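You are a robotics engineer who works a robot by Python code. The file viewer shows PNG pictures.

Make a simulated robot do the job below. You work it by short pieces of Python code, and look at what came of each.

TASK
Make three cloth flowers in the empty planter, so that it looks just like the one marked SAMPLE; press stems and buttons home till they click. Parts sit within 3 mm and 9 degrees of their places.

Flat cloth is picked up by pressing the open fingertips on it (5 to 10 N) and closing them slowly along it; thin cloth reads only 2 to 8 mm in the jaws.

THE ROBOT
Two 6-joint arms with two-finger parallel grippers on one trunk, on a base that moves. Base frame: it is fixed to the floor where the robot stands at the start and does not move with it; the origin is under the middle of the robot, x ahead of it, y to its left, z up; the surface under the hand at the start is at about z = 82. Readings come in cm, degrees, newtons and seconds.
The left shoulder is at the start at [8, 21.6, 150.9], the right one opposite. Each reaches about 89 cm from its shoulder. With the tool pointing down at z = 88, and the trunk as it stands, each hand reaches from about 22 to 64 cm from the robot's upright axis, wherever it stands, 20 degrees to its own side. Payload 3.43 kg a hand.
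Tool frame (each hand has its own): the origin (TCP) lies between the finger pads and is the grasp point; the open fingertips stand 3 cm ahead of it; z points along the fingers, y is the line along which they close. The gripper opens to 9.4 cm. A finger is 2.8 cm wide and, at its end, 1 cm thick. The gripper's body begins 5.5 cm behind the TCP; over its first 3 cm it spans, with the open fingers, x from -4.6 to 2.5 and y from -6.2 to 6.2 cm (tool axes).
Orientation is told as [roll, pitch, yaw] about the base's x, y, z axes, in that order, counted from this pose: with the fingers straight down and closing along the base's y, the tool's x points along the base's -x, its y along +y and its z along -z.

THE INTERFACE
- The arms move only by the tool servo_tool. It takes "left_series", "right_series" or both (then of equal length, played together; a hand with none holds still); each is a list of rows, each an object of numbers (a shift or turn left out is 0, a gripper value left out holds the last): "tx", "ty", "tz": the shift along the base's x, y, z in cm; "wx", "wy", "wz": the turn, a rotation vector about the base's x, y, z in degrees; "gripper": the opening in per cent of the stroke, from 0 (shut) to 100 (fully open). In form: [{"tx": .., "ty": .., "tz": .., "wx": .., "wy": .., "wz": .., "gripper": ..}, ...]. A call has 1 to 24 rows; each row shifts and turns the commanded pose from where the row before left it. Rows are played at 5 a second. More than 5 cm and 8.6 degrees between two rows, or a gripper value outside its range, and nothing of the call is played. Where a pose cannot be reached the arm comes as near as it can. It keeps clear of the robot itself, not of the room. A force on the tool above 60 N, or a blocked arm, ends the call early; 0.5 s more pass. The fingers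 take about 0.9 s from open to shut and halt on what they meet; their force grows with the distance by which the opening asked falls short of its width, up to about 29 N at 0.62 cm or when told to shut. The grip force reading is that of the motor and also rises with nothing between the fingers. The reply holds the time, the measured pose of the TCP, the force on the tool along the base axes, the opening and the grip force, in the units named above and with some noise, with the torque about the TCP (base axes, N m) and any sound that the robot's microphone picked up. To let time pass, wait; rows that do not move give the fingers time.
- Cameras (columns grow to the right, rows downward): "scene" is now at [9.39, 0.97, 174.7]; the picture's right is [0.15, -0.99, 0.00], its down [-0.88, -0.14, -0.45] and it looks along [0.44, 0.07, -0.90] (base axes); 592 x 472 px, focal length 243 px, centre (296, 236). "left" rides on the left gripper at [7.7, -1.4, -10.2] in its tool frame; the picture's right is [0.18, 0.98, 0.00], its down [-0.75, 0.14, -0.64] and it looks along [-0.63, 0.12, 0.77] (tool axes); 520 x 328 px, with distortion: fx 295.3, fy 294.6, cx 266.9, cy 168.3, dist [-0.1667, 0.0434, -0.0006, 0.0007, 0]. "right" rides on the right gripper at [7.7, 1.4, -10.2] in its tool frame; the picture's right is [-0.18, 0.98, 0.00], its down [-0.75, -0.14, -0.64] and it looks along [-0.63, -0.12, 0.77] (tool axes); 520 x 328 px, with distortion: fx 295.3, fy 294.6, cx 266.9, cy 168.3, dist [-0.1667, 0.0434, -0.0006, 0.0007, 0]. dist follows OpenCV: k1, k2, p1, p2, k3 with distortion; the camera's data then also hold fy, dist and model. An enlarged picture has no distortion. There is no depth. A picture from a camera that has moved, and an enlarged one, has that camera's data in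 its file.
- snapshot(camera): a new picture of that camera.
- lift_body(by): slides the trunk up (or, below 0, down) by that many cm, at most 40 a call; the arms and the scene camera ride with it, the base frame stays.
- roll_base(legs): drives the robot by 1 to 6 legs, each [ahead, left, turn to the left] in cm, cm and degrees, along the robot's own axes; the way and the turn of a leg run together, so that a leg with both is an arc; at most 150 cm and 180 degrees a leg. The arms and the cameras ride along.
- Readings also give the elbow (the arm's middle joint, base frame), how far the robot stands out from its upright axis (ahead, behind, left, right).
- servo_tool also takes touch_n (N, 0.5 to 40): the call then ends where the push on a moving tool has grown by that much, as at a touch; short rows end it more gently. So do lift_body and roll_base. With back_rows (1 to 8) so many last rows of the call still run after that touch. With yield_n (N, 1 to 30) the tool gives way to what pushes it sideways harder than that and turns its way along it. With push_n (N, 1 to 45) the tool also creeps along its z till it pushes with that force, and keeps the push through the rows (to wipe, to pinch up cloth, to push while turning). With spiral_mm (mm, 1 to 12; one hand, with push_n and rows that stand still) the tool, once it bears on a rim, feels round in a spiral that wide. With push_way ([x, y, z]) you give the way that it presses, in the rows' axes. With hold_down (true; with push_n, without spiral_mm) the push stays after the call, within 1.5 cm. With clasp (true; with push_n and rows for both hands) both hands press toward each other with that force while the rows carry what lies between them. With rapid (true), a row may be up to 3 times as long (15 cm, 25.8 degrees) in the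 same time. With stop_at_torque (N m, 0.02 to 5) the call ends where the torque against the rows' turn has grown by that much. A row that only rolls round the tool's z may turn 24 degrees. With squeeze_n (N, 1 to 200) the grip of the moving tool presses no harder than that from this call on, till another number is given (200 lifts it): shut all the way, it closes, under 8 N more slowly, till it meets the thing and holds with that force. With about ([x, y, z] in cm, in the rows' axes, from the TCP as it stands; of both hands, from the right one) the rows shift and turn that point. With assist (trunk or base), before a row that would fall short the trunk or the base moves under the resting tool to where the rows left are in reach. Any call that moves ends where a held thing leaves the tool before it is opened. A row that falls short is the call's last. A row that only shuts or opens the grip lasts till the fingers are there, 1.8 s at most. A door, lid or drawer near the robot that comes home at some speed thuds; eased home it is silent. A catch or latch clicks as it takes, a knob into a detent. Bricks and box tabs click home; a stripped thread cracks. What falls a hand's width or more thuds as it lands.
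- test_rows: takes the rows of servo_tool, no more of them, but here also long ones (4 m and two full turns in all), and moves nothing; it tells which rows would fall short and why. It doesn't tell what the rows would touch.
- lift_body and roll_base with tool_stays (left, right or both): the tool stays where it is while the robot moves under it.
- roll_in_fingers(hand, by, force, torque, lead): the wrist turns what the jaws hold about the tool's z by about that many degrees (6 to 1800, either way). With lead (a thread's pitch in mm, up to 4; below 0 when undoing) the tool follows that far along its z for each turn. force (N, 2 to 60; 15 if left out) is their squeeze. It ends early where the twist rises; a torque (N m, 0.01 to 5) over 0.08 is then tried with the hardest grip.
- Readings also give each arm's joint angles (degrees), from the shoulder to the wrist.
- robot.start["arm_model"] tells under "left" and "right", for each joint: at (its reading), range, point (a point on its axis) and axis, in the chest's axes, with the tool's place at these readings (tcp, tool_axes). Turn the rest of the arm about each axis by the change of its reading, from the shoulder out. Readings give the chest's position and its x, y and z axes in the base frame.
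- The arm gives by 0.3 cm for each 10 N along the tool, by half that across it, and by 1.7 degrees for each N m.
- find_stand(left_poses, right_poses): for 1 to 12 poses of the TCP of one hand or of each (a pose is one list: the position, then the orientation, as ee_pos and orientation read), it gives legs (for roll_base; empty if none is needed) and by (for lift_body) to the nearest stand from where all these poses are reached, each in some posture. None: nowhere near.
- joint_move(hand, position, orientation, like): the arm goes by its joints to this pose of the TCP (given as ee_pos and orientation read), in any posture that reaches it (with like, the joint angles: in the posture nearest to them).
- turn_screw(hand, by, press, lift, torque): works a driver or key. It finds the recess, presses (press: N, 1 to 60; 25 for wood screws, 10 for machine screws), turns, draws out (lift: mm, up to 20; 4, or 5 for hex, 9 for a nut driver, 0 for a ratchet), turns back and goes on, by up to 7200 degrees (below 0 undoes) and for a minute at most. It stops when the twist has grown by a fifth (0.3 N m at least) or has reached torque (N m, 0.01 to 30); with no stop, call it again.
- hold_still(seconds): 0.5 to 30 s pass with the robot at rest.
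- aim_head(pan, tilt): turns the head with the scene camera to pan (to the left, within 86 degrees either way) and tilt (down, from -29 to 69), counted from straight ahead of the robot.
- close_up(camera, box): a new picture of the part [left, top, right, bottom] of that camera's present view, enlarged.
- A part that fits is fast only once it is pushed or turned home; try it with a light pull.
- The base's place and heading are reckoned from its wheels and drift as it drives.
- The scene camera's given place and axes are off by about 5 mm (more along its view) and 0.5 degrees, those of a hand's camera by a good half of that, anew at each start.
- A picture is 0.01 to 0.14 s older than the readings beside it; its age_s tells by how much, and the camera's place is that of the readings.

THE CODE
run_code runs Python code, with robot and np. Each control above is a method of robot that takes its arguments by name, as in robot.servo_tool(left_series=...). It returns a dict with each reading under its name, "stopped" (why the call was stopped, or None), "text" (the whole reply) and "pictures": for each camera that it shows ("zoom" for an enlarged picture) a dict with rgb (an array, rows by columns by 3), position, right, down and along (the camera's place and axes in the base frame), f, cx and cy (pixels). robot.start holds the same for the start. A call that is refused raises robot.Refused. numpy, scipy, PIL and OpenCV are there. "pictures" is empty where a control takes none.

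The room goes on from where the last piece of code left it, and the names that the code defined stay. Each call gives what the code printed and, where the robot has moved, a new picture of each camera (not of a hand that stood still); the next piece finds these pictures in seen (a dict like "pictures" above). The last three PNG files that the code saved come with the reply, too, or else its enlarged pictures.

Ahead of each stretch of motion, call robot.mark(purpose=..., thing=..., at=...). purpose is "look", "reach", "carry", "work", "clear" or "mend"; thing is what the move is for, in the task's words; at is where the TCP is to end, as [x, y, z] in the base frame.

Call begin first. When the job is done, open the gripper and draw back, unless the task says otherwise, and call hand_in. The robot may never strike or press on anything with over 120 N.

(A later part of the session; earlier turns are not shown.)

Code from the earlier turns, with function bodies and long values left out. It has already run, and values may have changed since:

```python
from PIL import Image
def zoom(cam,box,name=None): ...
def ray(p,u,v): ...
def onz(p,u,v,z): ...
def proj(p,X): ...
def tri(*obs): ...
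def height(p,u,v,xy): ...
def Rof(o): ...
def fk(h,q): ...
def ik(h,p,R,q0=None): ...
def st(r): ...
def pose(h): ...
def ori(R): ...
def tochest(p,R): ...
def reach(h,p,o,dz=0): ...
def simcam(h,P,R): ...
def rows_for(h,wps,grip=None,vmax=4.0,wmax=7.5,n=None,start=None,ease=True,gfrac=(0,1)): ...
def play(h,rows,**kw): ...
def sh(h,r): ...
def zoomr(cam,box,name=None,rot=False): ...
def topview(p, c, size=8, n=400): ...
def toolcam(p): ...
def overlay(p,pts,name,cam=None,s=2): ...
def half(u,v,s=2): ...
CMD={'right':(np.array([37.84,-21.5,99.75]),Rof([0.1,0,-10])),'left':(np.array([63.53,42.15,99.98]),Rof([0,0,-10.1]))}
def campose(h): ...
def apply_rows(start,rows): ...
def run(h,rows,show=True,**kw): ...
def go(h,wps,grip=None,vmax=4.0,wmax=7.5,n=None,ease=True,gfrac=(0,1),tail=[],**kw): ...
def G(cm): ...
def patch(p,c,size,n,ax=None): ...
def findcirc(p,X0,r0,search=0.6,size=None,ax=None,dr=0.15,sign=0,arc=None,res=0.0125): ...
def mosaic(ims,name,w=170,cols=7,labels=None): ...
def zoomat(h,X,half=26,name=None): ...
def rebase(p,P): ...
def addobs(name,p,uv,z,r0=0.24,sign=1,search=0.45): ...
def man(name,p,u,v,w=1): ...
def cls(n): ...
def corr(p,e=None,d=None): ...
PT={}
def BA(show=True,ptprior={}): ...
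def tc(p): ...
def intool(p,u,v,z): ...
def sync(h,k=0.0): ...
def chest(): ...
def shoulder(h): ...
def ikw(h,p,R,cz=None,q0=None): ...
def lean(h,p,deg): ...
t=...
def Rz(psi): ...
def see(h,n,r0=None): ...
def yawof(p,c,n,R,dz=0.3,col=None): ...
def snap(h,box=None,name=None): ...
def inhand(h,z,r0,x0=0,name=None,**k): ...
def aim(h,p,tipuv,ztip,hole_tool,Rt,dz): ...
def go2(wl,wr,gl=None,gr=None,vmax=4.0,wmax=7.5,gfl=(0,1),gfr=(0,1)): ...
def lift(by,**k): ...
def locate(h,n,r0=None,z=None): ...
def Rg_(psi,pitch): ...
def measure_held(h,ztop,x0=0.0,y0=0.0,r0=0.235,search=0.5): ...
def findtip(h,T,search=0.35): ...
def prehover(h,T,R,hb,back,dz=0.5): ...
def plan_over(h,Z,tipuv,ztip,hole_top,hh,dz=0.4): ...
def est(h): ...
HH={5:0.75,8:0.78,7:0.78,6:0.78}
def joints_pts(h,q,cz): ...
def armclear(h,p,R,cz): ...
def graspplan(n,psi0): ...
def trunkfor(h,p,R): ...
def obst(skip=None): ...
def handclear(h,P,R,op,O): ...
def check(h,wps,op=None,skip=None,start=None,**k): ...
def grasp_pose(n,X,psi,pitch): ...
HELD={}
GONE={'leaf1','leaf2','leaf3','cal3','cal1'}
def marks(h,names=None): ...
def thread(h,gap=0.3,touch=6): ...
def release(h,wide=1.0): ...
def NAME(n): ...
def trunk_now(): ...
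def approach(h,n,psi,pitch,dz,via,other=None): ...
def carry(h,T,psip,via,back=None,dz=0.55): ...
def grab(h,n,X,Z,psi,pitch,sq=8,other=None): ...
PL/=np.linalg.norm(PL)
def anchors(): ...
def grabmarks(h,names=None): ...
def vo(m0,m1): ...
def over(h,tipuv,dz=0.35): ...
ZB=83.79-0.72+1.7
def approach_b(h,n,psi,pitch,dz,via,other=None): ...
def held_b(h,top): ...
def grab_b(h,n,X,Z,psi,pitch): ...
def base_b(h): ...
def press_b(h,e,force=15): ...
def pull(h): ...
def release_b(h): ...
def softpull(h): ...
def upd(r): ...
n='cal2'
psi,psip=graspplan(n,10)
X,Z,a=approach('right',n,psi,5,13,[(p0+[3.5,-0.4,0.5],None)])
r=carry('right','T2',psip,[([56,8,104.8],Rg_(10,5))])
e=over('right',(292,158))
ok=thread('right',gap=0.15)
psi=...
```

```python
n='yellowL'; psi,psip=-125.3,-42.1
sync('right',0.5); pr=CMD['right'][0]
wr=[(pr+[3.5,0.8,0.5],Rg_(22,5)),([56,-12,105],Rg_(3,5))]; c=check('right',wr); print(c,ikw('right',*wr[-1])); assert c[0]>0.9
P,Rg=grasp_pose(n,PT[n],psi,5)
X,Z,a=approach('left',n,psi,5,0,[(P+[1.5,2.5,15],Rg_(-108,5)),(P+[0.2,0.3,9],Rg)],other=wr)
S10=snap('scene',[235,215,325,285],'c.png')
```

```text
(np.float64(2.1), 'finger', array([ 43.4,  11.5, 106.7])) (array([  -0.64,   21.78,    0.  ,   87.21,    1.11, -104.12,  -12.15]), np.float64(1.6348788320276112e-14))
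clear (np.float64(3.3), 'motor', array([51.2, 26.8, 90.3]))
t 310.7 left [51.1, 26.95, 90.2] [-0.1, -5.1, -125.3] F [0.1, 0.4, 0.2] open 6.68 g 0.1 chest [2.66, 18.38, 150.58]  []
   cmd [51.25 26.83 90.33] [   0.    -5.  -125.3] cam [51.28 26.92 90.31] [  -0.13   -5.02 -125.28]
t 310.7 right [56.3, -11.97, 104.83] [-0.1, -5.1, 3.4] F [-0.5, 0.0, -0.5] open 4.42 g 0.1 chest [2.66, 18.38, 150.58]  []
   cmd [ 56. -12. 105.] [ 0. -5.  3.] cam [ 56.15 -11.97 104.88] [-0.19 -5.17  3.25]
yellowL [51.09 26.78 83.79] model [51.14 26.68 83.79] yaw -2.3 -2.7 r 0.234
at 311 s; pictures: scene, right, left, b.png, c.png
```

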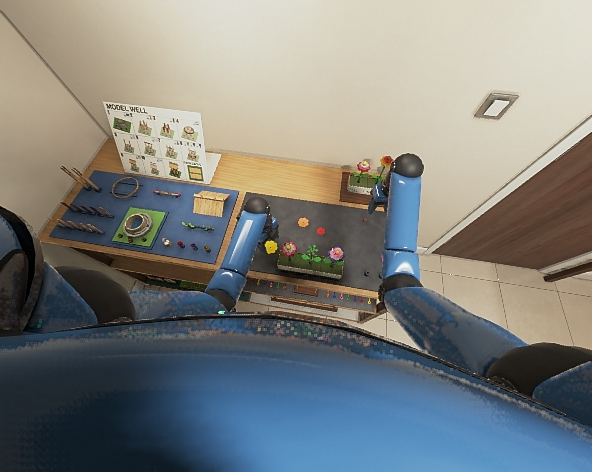

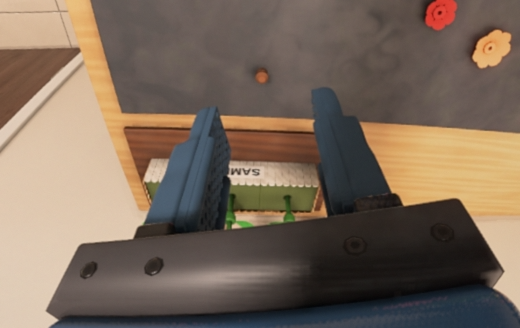

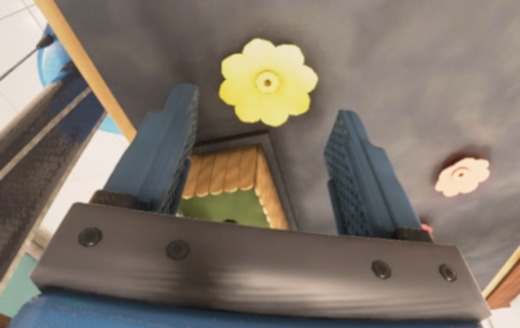

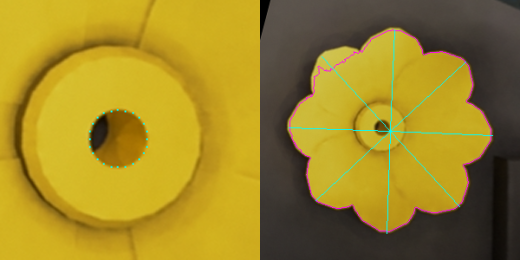

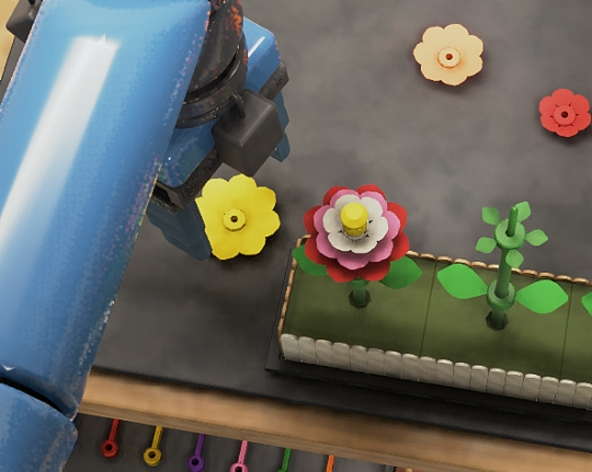

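```python
def carry(h,T,psip,via,back=None,dz=0.55,lead=None):
    H=HELD[h]; Rp=Rg_(psip,H['pitch']); k=H['k']; back=back or {5:1.6,8:2.5,7:2.1,6:1.7,0:1.6}[k]; GONE.add(H['n'])
    hb=H['top']+Rp.T@np.array([0,0,-HH[k]]); tg=prehover(h,T,Rp,hb,back,dz); fw=-Rp[:,0]*[1,1,0]
    w=list(via)+[(tg+(2.5*fw if lead is None else np.array(lead))+[0,0,0.25],Rp),(tg,Rp)]
    c=check(h,w); print('clear',c,'j6',[ikw(h,x[0],x[1])[0][5].round(1) for x in w if x[1] is not None],ikw(h,tg-back*fw,Rp)[0][5].round(1)); assert c[0]>0.7
    robot.mark(purpose='carry',thing=NAME(H['n']),at=tg.tolist())
    r=go(h,w,wmax=8)
    if k: f=measure_held(h,H['top'][2],*H['top'][:2],search=0.3); print('held now',f['X'],round(f['r'],3)); H['top']=f['X']; mosaic([f['vis']],'a.png',w=240)
    H['Z']=zoomat(h,PT[T],half=25,name='b.png'); H['T']=T; print('tip expected at',proj(corr(H['Z']),PT[T]))
    return r
r=grab('left',n,X,Z,psi,5)
assert 5.1<r['left_opening']<5.8
sync('left',0.5); p0=CMD['left'][0]
r=carry('left','T2',psip,[(p0+[0.6,0.6,7],None),([53,24.5,102],Rg_(-95,5)),([51.5,16,106.3],Rg_(-58,5))],lead=[2.8,1.0,0])
```

```text
t 313.4 left [51.02, 26.99, 86.26] [0.1, -4.9, -125.2] F [-0.4, 0.1, 0.4] open 5.41 g 6.9 chest [2.66, 18.37, 150.59]  []
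   cmd [51.23 26.87 86.38] [   0.    -5.  -125.3] cam [51.31 26.85 86.2 ] [   0.07   -4.85 -125.18]
held [ 0.05 -0.02  2.5 ] [ 0.07 -0.04  2.5 ] 0.228
clear (np.float64(2.5), 'finger', array([ 44.9,   9.6, 106.6])) j6 [np.float64(-107.7), np.float64(-111.2), np.float64(-111.8), np.float64(-112.1)] -113.3
t 317.7 left [44.86, 9.87, 106.5] [0.1, -5.4, -42.3] F [-0.3, 0.2, -0.2] open 5.41 g 6.9 chest [2.63, 18.35, 150.59]  []
   cmd [ 44.88   9.56 106.65] [  0.   -5.  -42.1] cam [ 45.07   9.82 106.4 ] [  0.11  -5.34 -42.21]
held now [ 0.07 -0.04  2.5 ] 0.226
tip expected at [258.89 158.84]
at 318 s; pictures: scene, left, a.png, b.png
```

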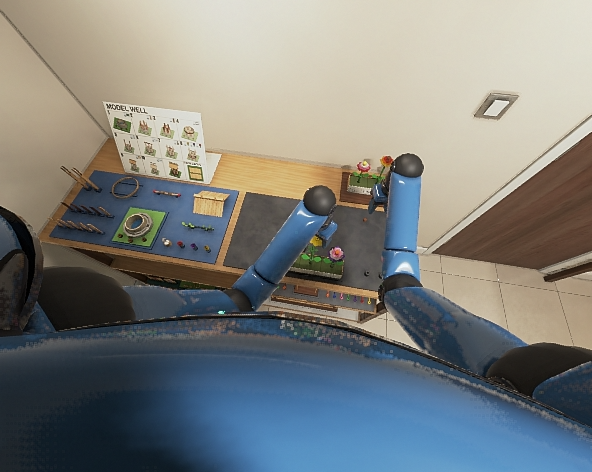

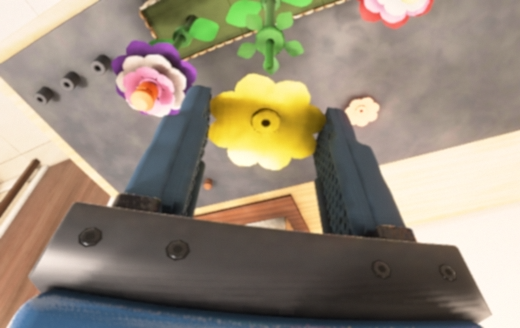

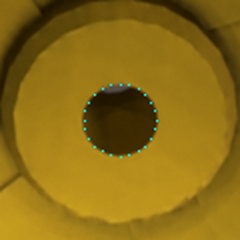

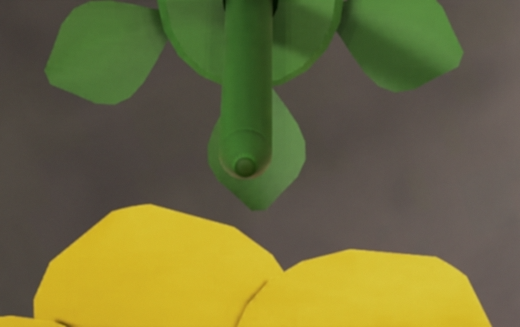

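```python
e=over('left',(245,167)); print(e)
assert np.linalg.norm(e)<0.35
ok=thread('left',gap=0.3)
W3=snap('left',[200,60,335,190],'a.png')
if ok: release('left')
```

```text
tip [ 43.1   10.99 102.89] d [-1.93  1.37 -0.07] err by readings [ 0.07  0.01 -0.15] F [0.6, -0.2, -0.2]
err by marks {'bbut': ([0.15, -0.04], 0.96), 'hold1': ([0.12, -0.02], 0.99), 'hold2': ([0.12, -0.02], 0.99), 'hold3': ([0.12, -0.03], 0.98)}
[ 0.11 -0.02  0.  ]
t 320.9 left [42.98, 11.28, 103.69] [0.0, -5.2, -42.4] F [-0.8, 0.9, 1.2] open 5.41 g 7.2 chest [2.64, 18.47, 150.69]  []
   cmd [ 43.06  10.92 103.48] [  0.   -5.  -42.1] cam [ 43.23  11.09 103.56] [  0.03  -5.1  -42.32]
above seat 0.38
t 322.8 left [42.95, 11.04, 106.49] [0.0, -5.2, -42.4] F [0.0, 0.7, 0.0] open 6.4 g 0.1 chest [2.57, 18.4, 150.58]  []
   cmd [ 43.06  10.92 106.44] [  0.   -5.  -42.1] cam [ 43.02  11.01 106.5 ] [ -0.08  -5.08 -42.35]
at 323 s; pictures: scene, left, a.png, c.png
```

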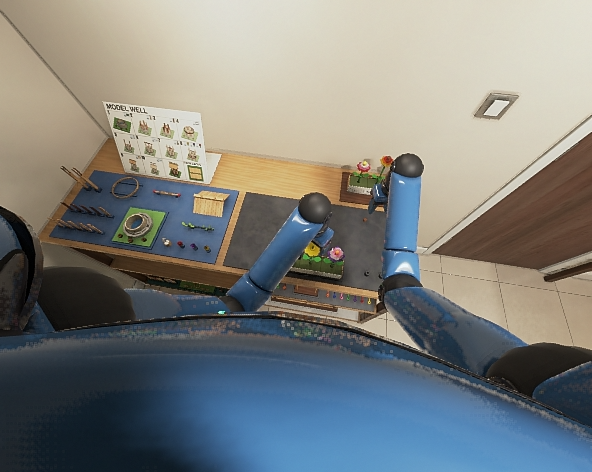

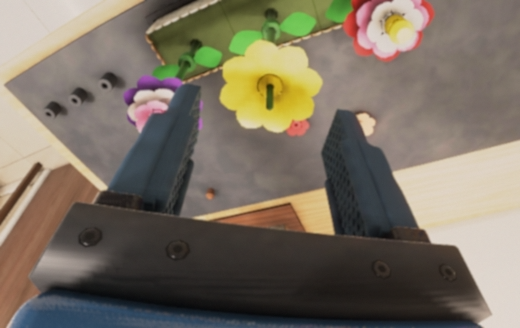

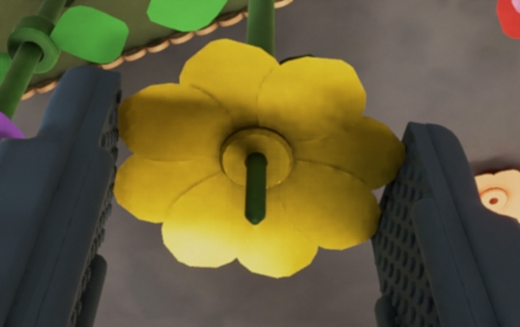

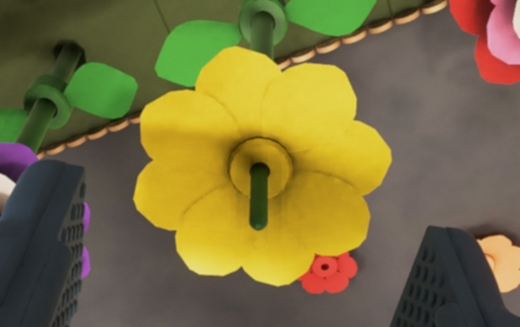

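```python
n='orangeM'; psi,psip=graspplan(n,-40); p0=CMD['left'][0]
X,Z,a=approach('left',n,psi,5,2.5,[(p0+[4.5,-0.5,0.5],None),([55,11.5,103],None)])
assert np.linalg.norm(X-PT[n])<0.45
r=grab('left',n,X,Z,psi,5)
assert 3.9<r['left_opening']<4.7
robot.mark(purpose='carry',thing='petals',at=[44.6,9.7,106.6])
r=lift(trunk_now()); sync('left',0.5); p0=CMD['left'][0]
r=carry('left','T2',psip,[(p0+[-3,-0.8,8.5],None),([53,10.5,105],Rg_(-41,5))],lead=[3,0,0])
```

```text
clear (np.float64(2.4), 'finger', array([ 45.7,  10.5, 106.9]))
t 325.2 left [62.28, 13.02, 92.77] [0.1, -5.1, -30.0] F [-0.1, 0.3, -0.8] open 5.54 g 0.0 chest [2.57, 18.41, 150.59]  []
   cmd [62.04 13.12 92.78] [  0.    -5.   -30.14] cam [62.4  13.03 92.69] [  0.23  -4.92 -29.98]
lift -2.5 [-81.5, 2.5] [62.3, 12.93, 90.24] [56.2, -11.89, 102.43] None
orangeM [62.23 13.11 83.79] model [62.26 13.13 83.79] yaw 1.9 -20.0 r 0.234
t 328.9 left [62.01, 13.09, 86.23] [-0.2, -4.8, -30.0] F [-0.6, 0.5, -0.3] open 4.36 g 7.6 chest [2.55, 18.44, 148.36]  []
   cmd [61.82 13.25 86.26] [  0.    -5.   -30.14] cam [62.22 13.17 86.19] [ -0.25  -4.81 -30.  ]
held [-0.01  0.07  2.45] [0.02 0.04 2.45] 0.229
lift 2.5 [-84.0, 0.0] [62.07, 13.2, 88.77] [56.18, -12.04, 104.77] None
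clear (np.float64(2.3), 'finger', array([ 45.3,   9.7, 106.7])) j6 [np.float64(-105.8), np.float64(-111.5), np.float64(-112.3)] -113.2
t 332.4 left [44.68, 9.44, 106.62] [0.1, -5.4, -44.4] F [-0.3, -0.1, 0.6] open 4.36 g 7.9 chest [2.61, 18.42, 150.83]  []
   cmd [ 44.44   9.74 106.6 ] [  0.    -5.   -44.53] cam [ 44.69   9.57 106.58] [  0.06  -5.22 -44.47]
held now [0.02 0.04 2.45] 0.224
tip expected at [258.53 157.5 ]
at 332 s; pictures: scene, left, a.png, b.png
```

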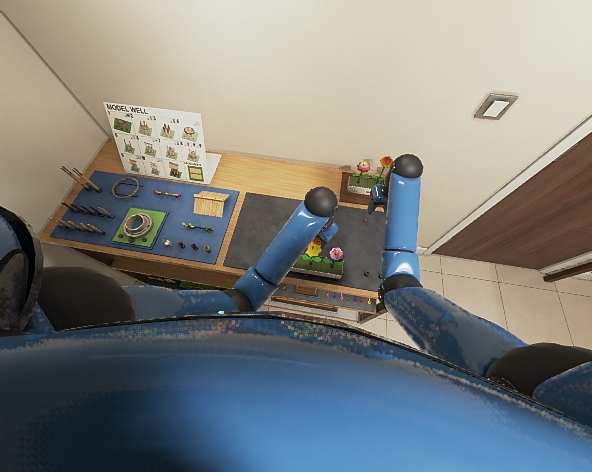

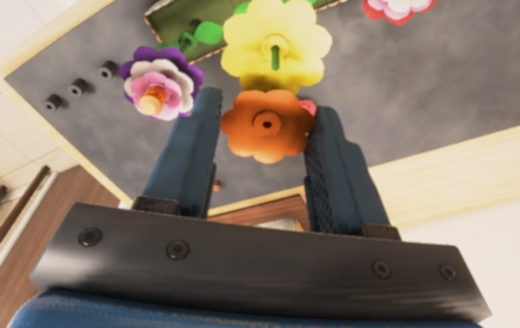

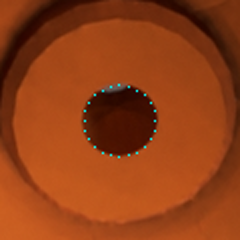

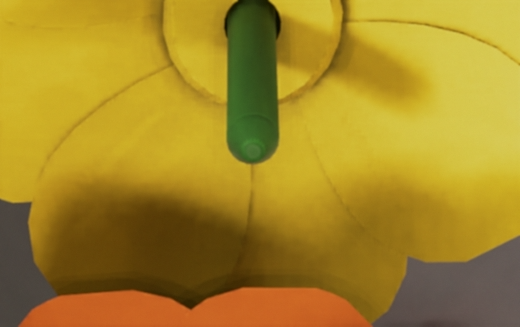

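```python
e=over('left',(253,151)); print(e)
assert np.linalg.norm(e)<0.35
ok=thread('left',gap=0.35)
W3=snap('left',[200,60,335,190],'a.png')
if ok: release('left')
```

```text
tip [ 43.04  11.1  102.89] d [-1.74  1.64 -0.2 ] err by readings [ 0.01 -0.18 -0.03] F [-0.3, 0.2, -0.5]
err by marks {'hold1': ([0.01, -0.27], 0.99), 'hold2': ([0.02, -0.29], 0.99), 'hold3': ([0.01, -0.28], 0.99), 'rim-12-1': ([0.02, -0.29], 0.92)}
[ 0.01 -0.27  0.  ]
t 335.4 left [42.67, 11.12, 104.21] [0.1, -5.4, -44.5] F [3.0, 0.1, 1.1] open 4.36 g 7.9 chest [2.66, 18.42, 150.83]  []
   cmd [ 42.71  11.11 104.16] [  0.    -5.   -44.53] cam [ 42.73  11.2  104.12] [  0.1   -5.16 -44.38]
above seat 0.31
t 337.2 left [42.72, 11.22, 106.57] [0.1, -5.4, -44.5] F [-0.8, -0.2, 0.0] open 5.39 g 0.1 chest [2.64, 18.4, 150.83]  []
   cmd [ 42.71  11.11 106.44] [  0.    -5.   -44.53] cam [ 42.76  11.42 106.42] [  0.18  -5.15 -44.46]
at 337 s; pictures: scene, left, a.png, c.png
```

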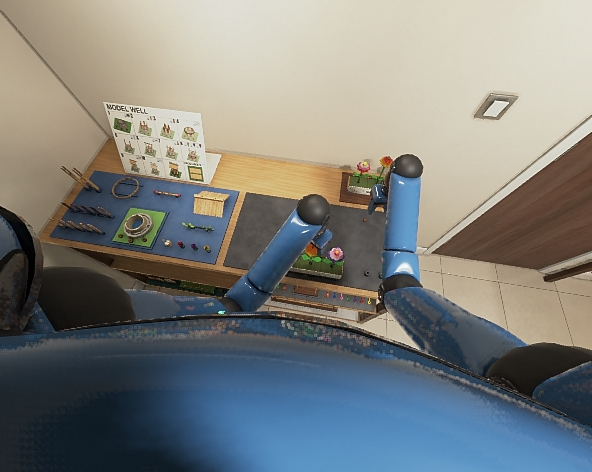

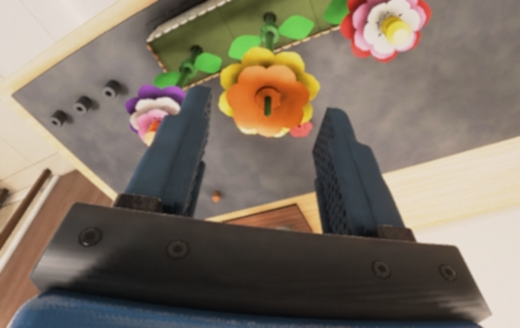

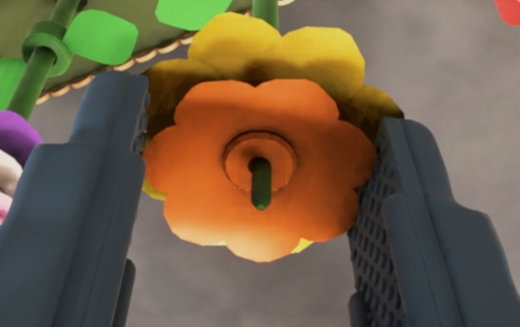

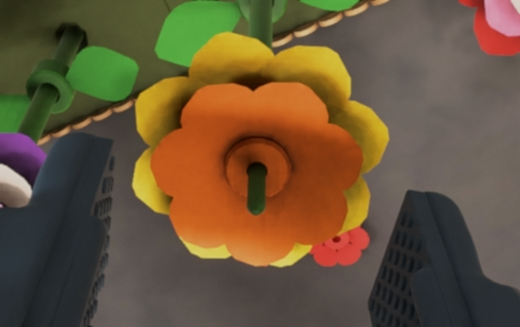

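```python
n='redS'; psi,psip=graspplan(n,10); print(psi,psip)
sync('left',0.5); pl=CMD['left'][0]
wl=[(pl+[1.2,1.0,1.8],Rg_(-45,9)),([47,22,109.5],Rg_(-52,16)),([50,38,110],Rg_(-62,24))]
c=check('left',wl); print(c,[ikw('left',*w)[0].round(0) for w in wl]); assert c[0]>0.9
P,Rg=grasp_pose(n,PT[n],psi,5); print(check('right',[(P,Rg)],start=(P+[0,0,14],Rg),op=4.3))
X,Z,a=approach('right',n,psi,5,0,[(P+[0,-4,10],Rg)],other=wl)
```

```text
2.578343514356277 18.90000000000002
(np.float64(1.9), 'finger', array([ 43. ,  11.4, 106.8])) [array([ -31.,    6.,    0.,  116.,    1., -112.,   -4.]), array([ -12.,   -1.,    0.,  125.,    8., -110.,  -26.]), array([  23.,    0.,    0.,  123.,   25., -114.,  -62.])]
(np.float64(0.0), 'camera', array([57.7,  5.9, 89.2]))
clear (np.float64(0.1), 'camera', array([57.7,  5.9, 90.1]))
Traceback (most recent call last):
  File "code118", line 7, in <module>
    X,Z,a=approach('right',n,psi,5,0,[(P+[0,-4,10],Rg)],other=wl)
          ~~~~~~~~^^^^^^^^^^^^^^^^^^^^^^^^^^^^^^^^^^^^^^^^^^^^^^^
  File "code80", line 5, in approach
    w=list(via)+[(P+[0,0,4+dz-trunk_now()],Rg)]; c=check(h,w,op=max(op,LAST[h+'_opening'])); print('clear',c); assert c[0]>0.6
                                                                                                                      ^^^^^^^^
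AssertionError
at 337 s; pictures: none, as the robot has not moved
```

```python
psi=62.6
P,Rg=grasp_pose(n,PT[n],psi,5); c=check('right',[(P,Rg)],start=(P+[0,0,14],Rg),op=4.3); print(c,armclear('right',P,Rg,150.83)); assert c[0]>2
wl=[(pl+[1.2,1.0,1.8],Rg_(-45,9)),([48,22,109],Rg_(-45,14)),([53,37,109],Rg_(-40,15))]
c=check('left',wl); print(c,[ikw('left',*w)[0].round(0) for w in wl]); assert c[0]>0.9
q,e_=ikw('right',P,Rg); dz=0 if (e_<1e-3 and q[3]>24) else 2.0; print(q,dz)
X,Z,a=approach('right',n,psi,5,dz,[(P+[0,-3,10],Rg_(55,5))],other=wl)
```

```text
(np.float64(6.7), 'camera', array([57.8,  5.8, 90.9])) (array([-20.,  35.,   0.,  31.,   5., -62., -55.]), np.float64(0.0), np.float64(6.2))
(np.float64(1.9), 'finger', array([ 42.9,  11.4, 106.8])) [array([ -31.,    6.,    0.,  116.,    1., -112.,   -4.]), array([ -13.,    1.,    0.,  122.,    6., -110.,  -20.]), array([  14.,    3.,    0.,  119.,   11., -111.,  -39.])]
[-19.57  34.59   0.    30.81   4.51 -62.48 -55.12] 0
clear (np.float64(6.7), 'camera', array([57.8,  5.7, 90.5]))
t 340.4 left [53.04, 36.71, 109.1] [-0.2, -15.1, -40.1] F [0.4, 0.0, 0.2] open 5.39 g 0.1 chest [2.65, 18.42, 150.83]  []
   cmd [ 53.  37. 109.] [ -0. -15. -40.] cam [ 53.07  36.78 109.24] [ -0.16 -15.19 -40.05]
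t 340.4 right [57.93, 5.66, 90.12] [0.3, -4.9, 62.6] F [0.4, -0.1, -0.3] open 4.42 g 0.1 chest [2.65, 18.42, 150.83]  []
   cmd [57.84  5.79 90.13] [ 0.  -5.  62.6] cam [57.99  5.64 90.  ] [ 0.18 -5.04 62.59]
redS [57.74  6.   83.79] model [57.93  5.96 83.79] yaw -17.5 -17.3 r 0.234
at 340 s; pictures: scene, right, left, b.png
```

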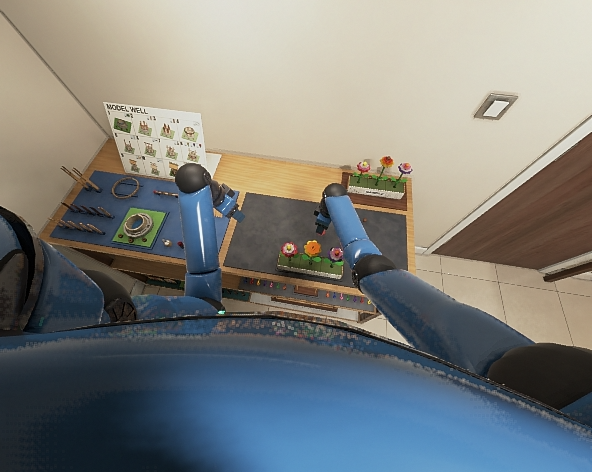

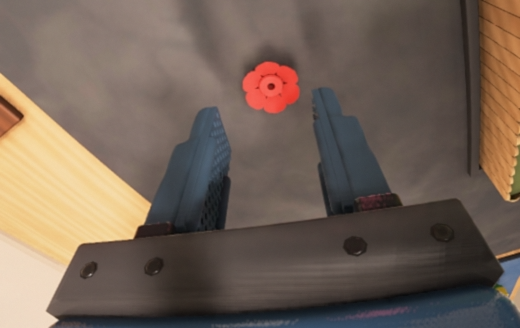

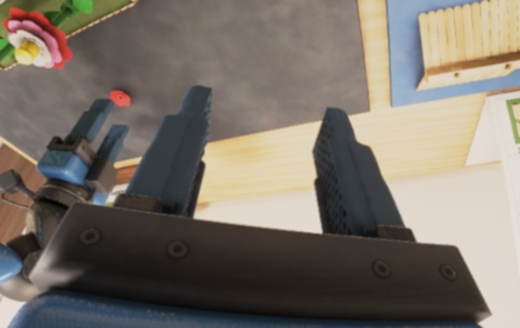

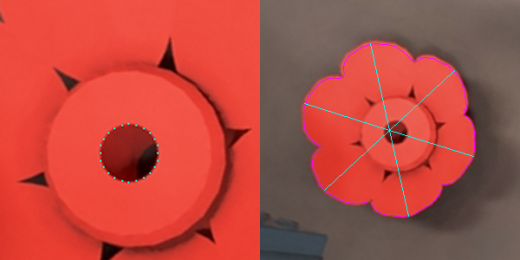

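```python
r=grab('right',n,X,Z,psi,5)
assert 2.9<r['right_opening']<3.6
sync('right',0.5); p0=CMD['right'][0]
r=carry('right','T2',psip,[(p0+[-0.3,0.3,8],None),([53.5,9.5,104],Rg_(35,5))],lead=[3,0,0])
```

```text
t 343.2 right [57.62, 5.83, 86.25] [-0.4, -4.7, 62.7] F [0.8, -0.1, 0.2] open 3.12 g 5.1 chest [2.64, 18.42, 150.83]  []
   cmd [57.58  5.92 86.18] [-0.  -5.  62.6] cam [57.67  5.83 86.31] [-0.43 -4.69 62.58]
held [ 0.02 -0.03  2.47] [-0.01  0.06  2.47] 0.228
clear (np.float64(1.6), 'finger', array([ 44.5,  11.5, 106.6])) j6 [np.float64(-103.5), np.float64(-111.6), np.float64(-112.6)] -113.3
t 346.2 right [44.61, 11.59, 106.78] [0.0, -5.2, 18.9] F [-0.4, -0.1, 0.0] open 3.12 g 5.4 chest [2.57, 18.37, 150.81]  []
   cmd [ 44.52  11.53 106.61] [ 0.  -5.  18.9] cam [ 44.51  11.5  106.82] [ 0.05 -5.28 18.93]
held now [-0.02  0.06  2.47] 0.225
tip expected at [270.09 171.55]
at 346 s; pictures: scene, right, a.png, b.png
```

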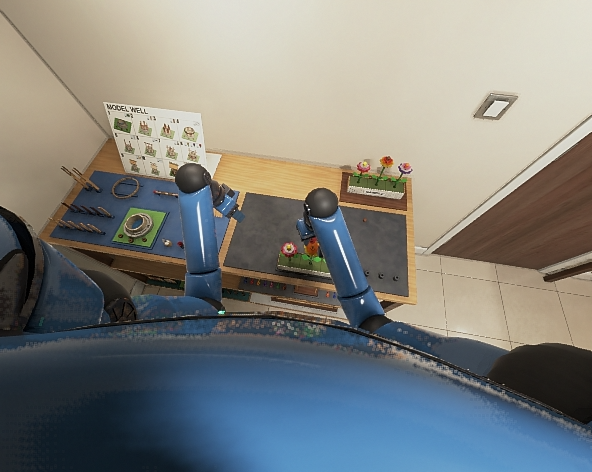

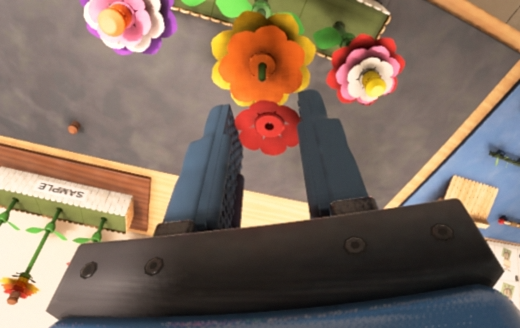

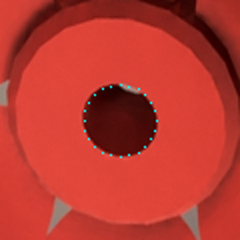

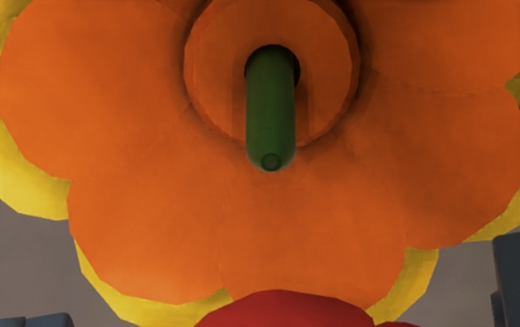

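```python
_anch=anchors
def anchors():
    A=_anch()
    for T in('T1','T3'):
        A[T]=(PT[T]+[0,0,0.3],2.0)
        for s in(-1,1): A[T+'leaf%+d'%s]=(np.r_[(PT[T]+s*2.9*PL)[:2],91.7],2.2)
    return A
e=over('right',(271,162)); print(e)
assert np.linalg.norm(e)<0.35
ok=thread('right',gap=0.35)
W3=snap('right',[215,70,320,175],'a.png')
if ok: release('right')
```

```text
tip [ 43.02  11.11 102.89] d [-1.73 -0.57 -0.33] err by readings [ 0.01 -0.05  0.03] F [-0.8, 0.5, 1.2]
err by marks {'bbut': ([0.06, -0.12], 0.97), 'rim-4+1': ([-0.01, -0.06], 0.97), 'rim12-1': ([-0.03, 0.0], 0.98)}
[-0.01 -0.06  0.  ]
t 348.7 right [42.84, 10.99, 104.8] [0.2, -5.0, 19.0] F [-0.1, -0.7, -0.3] open 3.12 g 5.7 chest [2.61, 18.37, 150.81]  []
   cmd [ 42.78  10.91 104.82] [ 0.  -5.  18.9] cam [ 42.8   10.93 104.77] [ 0.03 -5.02 18.96]
above seat 0.24
t 350.5 right [42.7, 10.82, 106.41] [0.2, -5.0, 19.0] F [0.0, 0.8, -0.2] open 4.12 g 0.1 chest [2.62, 18.39, 150.81]  []
   cmd [ 42.78  10.91 106.44] [ 0.  -5.  18.9] cam [ 42.84  10.81 106.5 ] [ 0.08 -5.12 18.94]
at 351 s; pictures: scene, right, a.png, c.png
```

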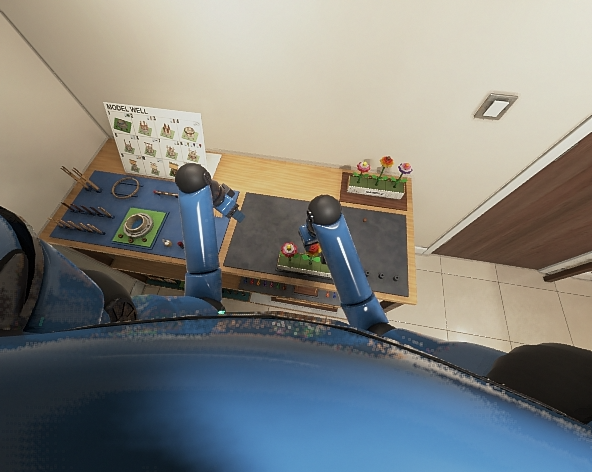

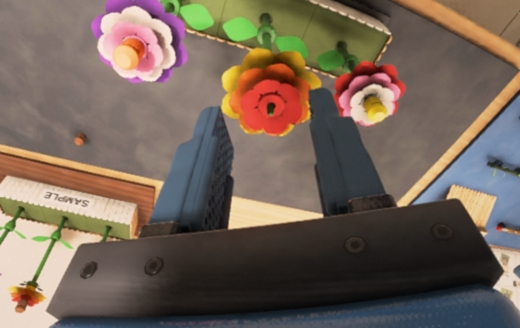

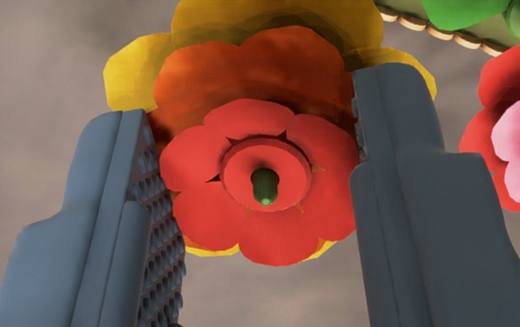

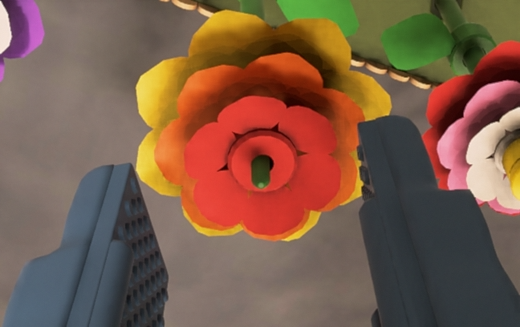

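```python
n='bbut'; p0=CMD['right'][0]
Rb=Rg_(15,7); print(ikw('right',PT['T2']+[0,0,4.7]-[0.2,0,0],Rb)[0])
f,g,Z=approach_b('right',n,5,7,5.5,[(p0+[3.8,0.6,0.6],Rg_(17,6)),([54,1,104.5],None)])
fb=findcirc(corr(Z),np.r_[f['X'][:2],83.07],0.63,search=0.2,dr=0.05,arc=(15,165)); print('base',fb['X'],fb['r'])
```

```text
[ -33.56    5.97    0.    114.15   -1.11 -113.21    7.96]
clear (np.float64(1.0), 'finger', array([ 43.7,  11.1, 106.6])) (array([ -0.37,  36.73,   0.  ,  38.57,   1.9 , -68.56, -15.33]), np.float64(4.942543759771351e-14))
t 353.6 right [62.95, -12.99, 95.93] [0.2, -7.0, 5.1] F [0.0, 0.2, 0.7] open 2.94 g 0.1 chest [2.6, 18.41, 150.81]  []
   cmd [ 62.88 -13.16  96.06] [-0. -7.  5.] cam [ 63.02 -13.04  96.09] [ 0.29 -7.16  4.94]
lift -5.5 [-78.5, 5.5] [53.06, 36.75, 103.62] [62.98, -12.94, 90.55] None
[ 62.98 -13.18  84.37] 0.709 [ 62.97 -13.18  84.77] 0.35
base [ 63.03 -13.18  83.07] 0.6493547882256951
at 355 s; pictures: scene, right, left, a.png, b.png
```

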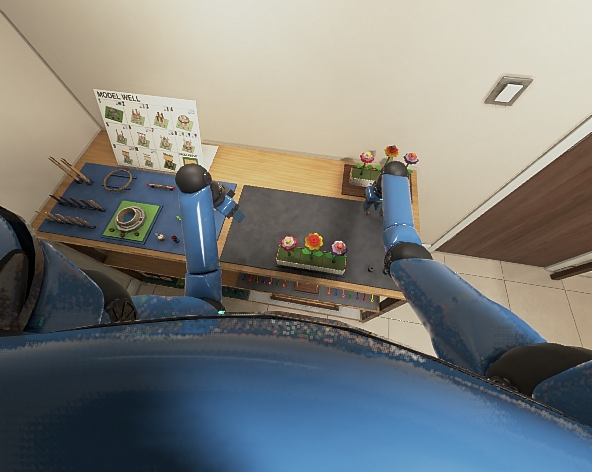

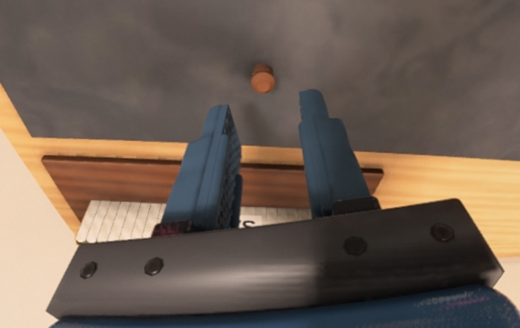

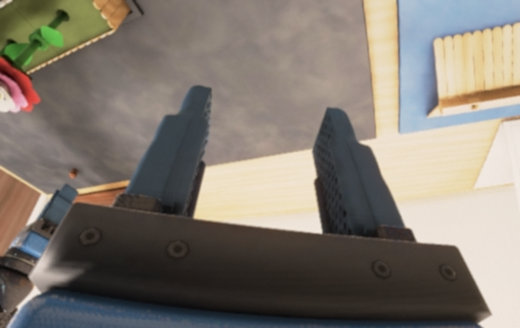

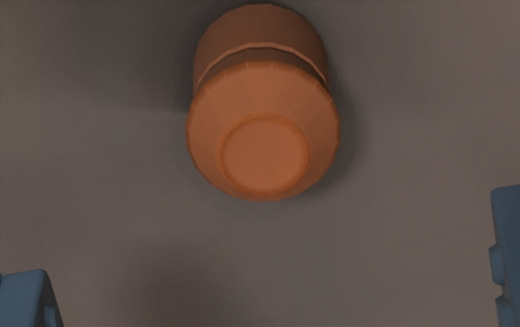

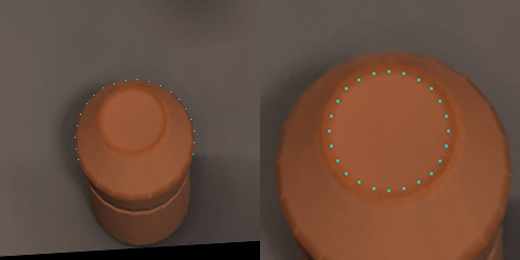

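```python
Xb=np.array([62.98,-13.18,ZB]); h='right'
Rg=Rg_(5,7); P=Xb-1.88*Rg[:,2]; tgt=P+(CMD[h][0]-Z['P']); sync(h)
r=go(h,[(tgt+[0,0,1.5],Rg),(tgt,Rg)],vmax=1.3,grip=2.1,gfrac=(0.5,1),tail=[G(0),{}],squeeze_n=200)
top=campose(h)[1].T@(Xb-est(h)); HELD[h]=dict(n=n,top=np.array([top[0],0,top[2]]),k=0,psi=5,pitch=7); print(top)
assert 0.9<r['right_opening']<1.5
robot.mark(purpose='carry',thing='button',at=[44.4,11.5,107])
r=lift(trunk_now()); sync('right',0.5); p0=CMD[h][0]
r=carry('right','T2',15,[(p0+[-3,4,7],None),([52.5,5,106],Rg_(12,7))],lead=[2.5,-0.5,0])
b0,fb=base_b('right'); g=held_b('right',HELD['right']['top']); print(g['X'],g['r']); mosaic([g['vis'],fb['vis']],'a.png',w=260); Image.fromarray(HELD['right']['Z']['rgb']).save('b.png')
```

```text
t 357.6 right [62.61, -13.15, 86.54] [-0.2, -7.1, 5.1] F [-0.7, 0.3, -0.7] open 1.25 g 28.6 chest [2.61, 18.47, 145.38]  []
   cmd [ 62.69 -13.3   86.63] [-0. -7.  5.] cam [ 62.56 -13.25  86.67] [-0.22 -7.14  5.07]
[-0.13  0.03  1.87]
lift 5.5 [-84.0, 0.0] [52.94, 36.69, 109.06] [62.71, -13.17, 92.05] None
clear (np.float64(1.2), 'finger', array([ 44.3,  11.4, 107. ])) j6 [np.float64(-106.6), np.float64(-111.0), np.float64(-111.6)] -112.2
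t 361.7 right [44.13, 11.67, 107.1] [0.2, -6.8, 15.0] F [-0.6, 0.2, 0.4] open 1.25 g 29.2 chest [2.5, 18.35, 150.74]  []
   cmd [ 44.3   11.43 106.98] [-0. -7. 15.] cam [ 44.12  11.64 107.22] [ 0.19 -6.88 14.98]
tip expected at [270.54 169.38]
base expected [ 0.07 -0.01  3.56] seen [-0.05  0.05  3.56] 0.652
[-0.15 -0.01  1.87] 0.361765819139535
at 362 s; pictures: scene, right, left, c.png, a.png, b.png
```

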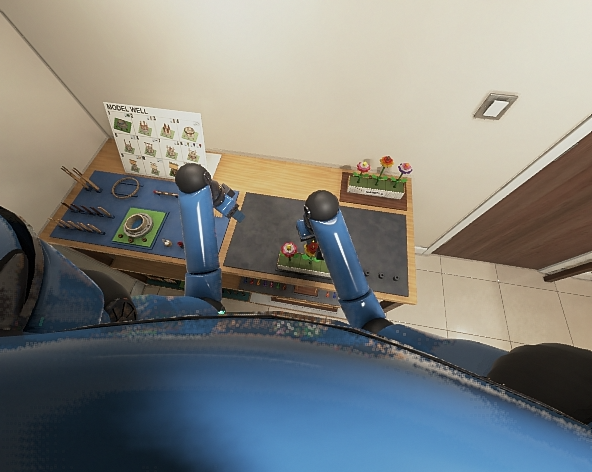

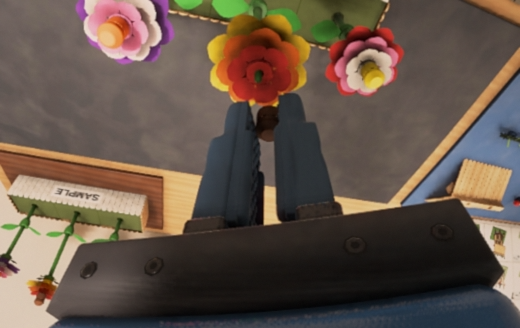

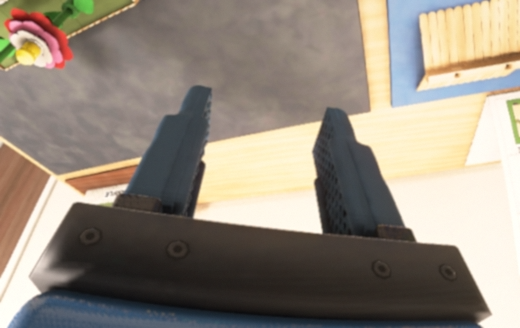

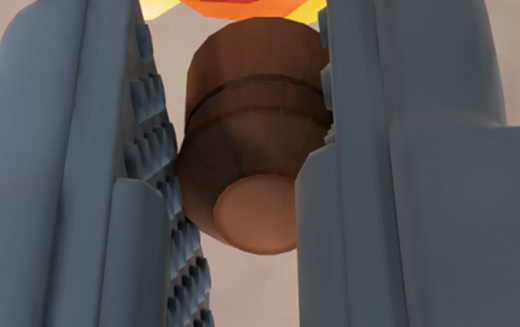

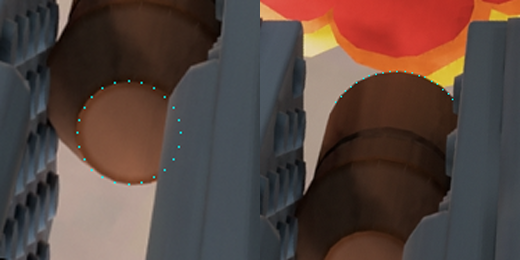

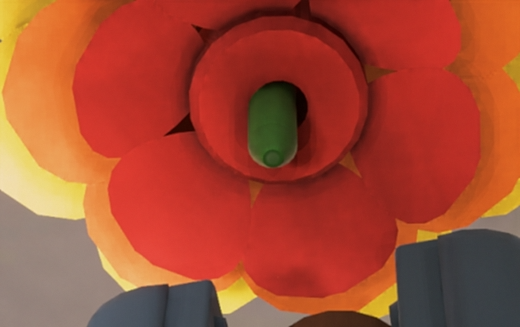

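```python
H=HELD['right']; H['top']=np.array([0.03,0.02,3.56])-campose('right')[1].T@np.array([0,0,-1.7])
e=over('right',(272,158),dz=0.3); print(e)
assert np.linalg.norm(e)<0.35
r=press_b('right',e)
W6=snap('right',[225,70,310,150],'a.png')
if r.get('heard')=='snap' and r['stopped']: r=softpull('right')
```

```text
tip [ 43.    11.11 102.89] d [-1.56 -0.6  -0.37] err by readings [-0.11  0.09  0.02] F [-0.4, 0.2, -0.1]
err by marks {'rim-4+1': ([-0.03, 0.06], 0.96)}
[-0.06  0.07  0.  ]
   HEARD: snap
t 365.2 right [42.62, 10.98, 105.71] [0.3, -6.8, 14.9] F [-1.1, 0.1, 0.4] open 1.27 g 28.8 chest [2.71, 18.43, 150.74] STOP:stopped in row 11 (right hand): the force on the tool changed by as much as was asked; the commanded pose now lies on the row's line, as far along as the tool got [('heard', 'snap')]
   cmd [ 42.55  10.91 105.75] [ 0.26 -6.85 14.91] cam [ 42.55  10.91 105.75] [ 0.26 -6.85 14.91]
    ['heard: snap', "stopped in row 11 (right hand): the force on the tool changed by as much as was asked; the commanded pose now lies on the row's line, as far along as the tool got"]
sunk below tip 0.69 snap
t 366.3 right [42.59, 10.98, 105.71] [0.3, -6.8, 14.9] F [-0.5, -0.7, -1.4] open 1.27 g 28.8 chest [2.7, 18.43, 150.76]  []
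   cmd [ 42.55  10.91 105.83] [ 0.26 -6.85 14.91] cam [ 42.53  10.92 105.75] [ 0.27 -6.83 14.91]
pull 0.072 [-0.5, -0.7, -1.4] None
at 366 s; pictures: scene, right, a.png
```

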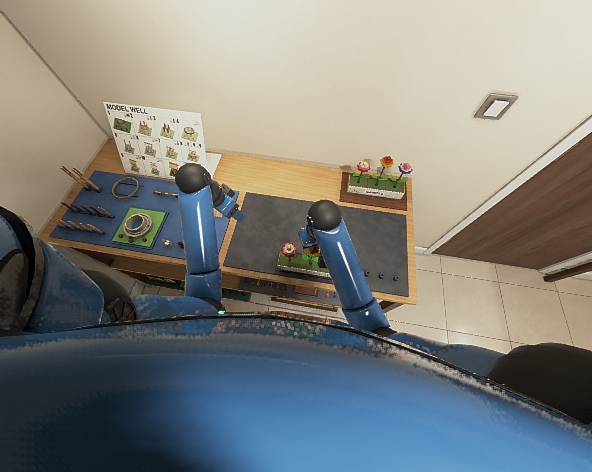

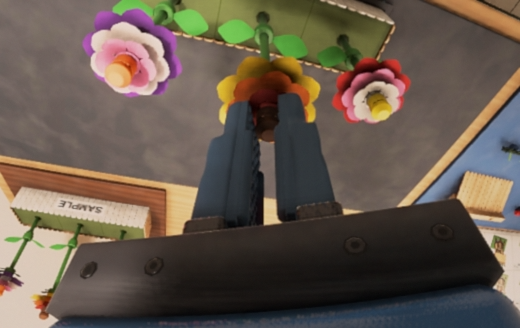

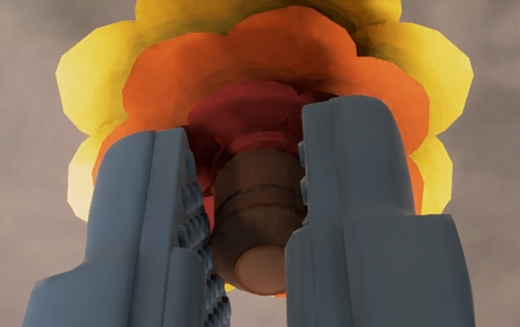

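```python
release_b('right'); sync('right',0.5); p0=CMD['right'][0]
w=[(p0+[1.2,-0.3,1.8],Rg_(17,12)),([43,-3,110.5],Rg_(35,22)),([41,-17,109],Rg_(62,38))]
c=check('right',w); print(c,[ikw('right',*x)[0].round(0) for x in w]); assert c[0]>0.9
cam=simcam('right',w[-1][0],w[-1][1]); print([proj(cam,[PT[T]+[0,0,1],np.r_[PT[T][:2],90]]).round(0).tolist() for T in('T1','T2','T3')])
t=robot.test_rows(right_series=rows_for('right',w,start=CMD['right'])); print(t['text'])
```

```text
t 368.1 right [42.46, 11.05, 107.56] [0.3, -6.8, 14.9] F [-0.4, 0.2, -0.1] open 2.65 g 0.1 chest [2.67, 18.44, 150.76]  []
   cmd [ 42.55  10.91 107.59] [ 0.26 -6.85 14.91] cam [ 42.65  10.75 107.56] [ 0.28 -6.85 14.89]
(np.float64(0.9), 'finger', array([ 42.8,  10.9, 108. ])) [array([ -32.,    5.,    0.,  118.,   -1., -111.,    5.]), array([  -4.,   -3.,    0.,  128.,   15., -107.,  -34.]), array([  30.,    5.,    0.,  110.,   42., -117.,  -83.])]
Traceback (most recent call last):
  File "code125", line 4, in <module>
    c=check('right',w); print(c,[ikw('right',*x)[0].round(0) for x in w]); assert c[0]>0.9
                                                                                  ^^^^^^^^
AssertionError
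at 368 s; pictures: scene, right, c.png
```

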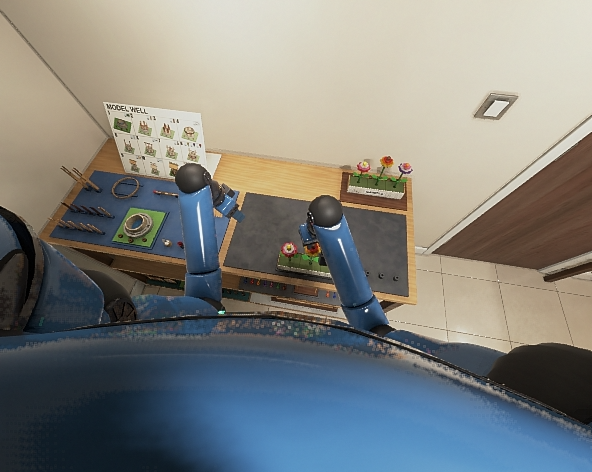

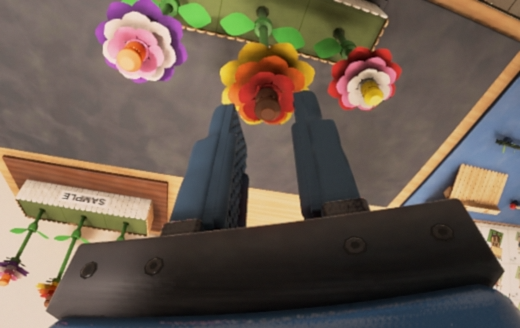

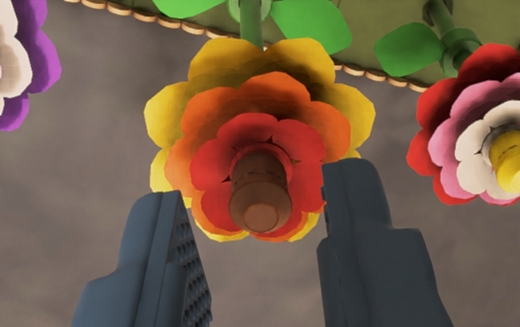

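```python
w=[(p0+[1.2,0.1,2.0],Rg_(17,12)),([44.5,-3,110],Rg_(32,22)),([42,-17,106.5],Rg_(56,36))]
c=check('right',w[1:],start=w[0],op=9.4); print(c,[ikw('right',*x)[0].round(0) for x in w]); assert c[0]>1.5
t=robot.test_rows(right_series=rows_for('right',w,start=CMD['right'])); print(t['text'])
assert all(ikw('right',*x)[0][5]>-114.5 for x in w)
robot.mark(purpose='clear',thing='finished flowers',at=w[-1][0])
r=go('right',w,grip=9.4,gfrac=(.35,1))
FA=snap('scene',[268,228,352,288],'a.png'); FB=snap('scene',[336,145,420,205],'b.png')
b=corr(snap('right')); uv=proj(b,[PT['T1']+[0,0,2],PT['T3']+[0,0,2],PT['T2']+[0,0,2],np.r_[PT['T3'][:2],86],np.r_[PT['T1'][:2],86]]); print(uv)
FC=snap('right',[int(max(0,uv[:,0].min()-45)),int(max(0,uv[:,1].min()-5)),int(min(520,uv[:,0].max()+45)),int(uv[:,1].max()+10)],'c.png')
```

```text
(np.float64(2.4), 'finger', array([ 44.2,   7. , 109.8])) [array([ -33.,    6.,    0.,  118.,   -1., -112.,    5.]), array([  -5.,   -1.,    0.,  125.,   14., -106.,  -32.]), array([  29.,    3.,    0.,  109.,   39., -110.,  -80.])]
every row is in reach
t 370.7 right [42.15, -16.98, 106.56] [-0.5, -36.1, 56.4] F [0.9, -0.5, -0.1] open 9.38 g 0.1 chest [2.71, 18.32, 150.8]  []
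   cmd [ 42.  -17.  106.5] [ -0. -36.  56.] cam [ 42.19 -17.05 106.55] [ -0.74 -36.29  56.39]
[[414.83 157.35]
 [406.55 147.62]
 [417.14 179.89]
 [370.55  13.66]
 [393.29  72.64]]
at 371 s; pictures: scene, right, a.png, b.png, c.png
```

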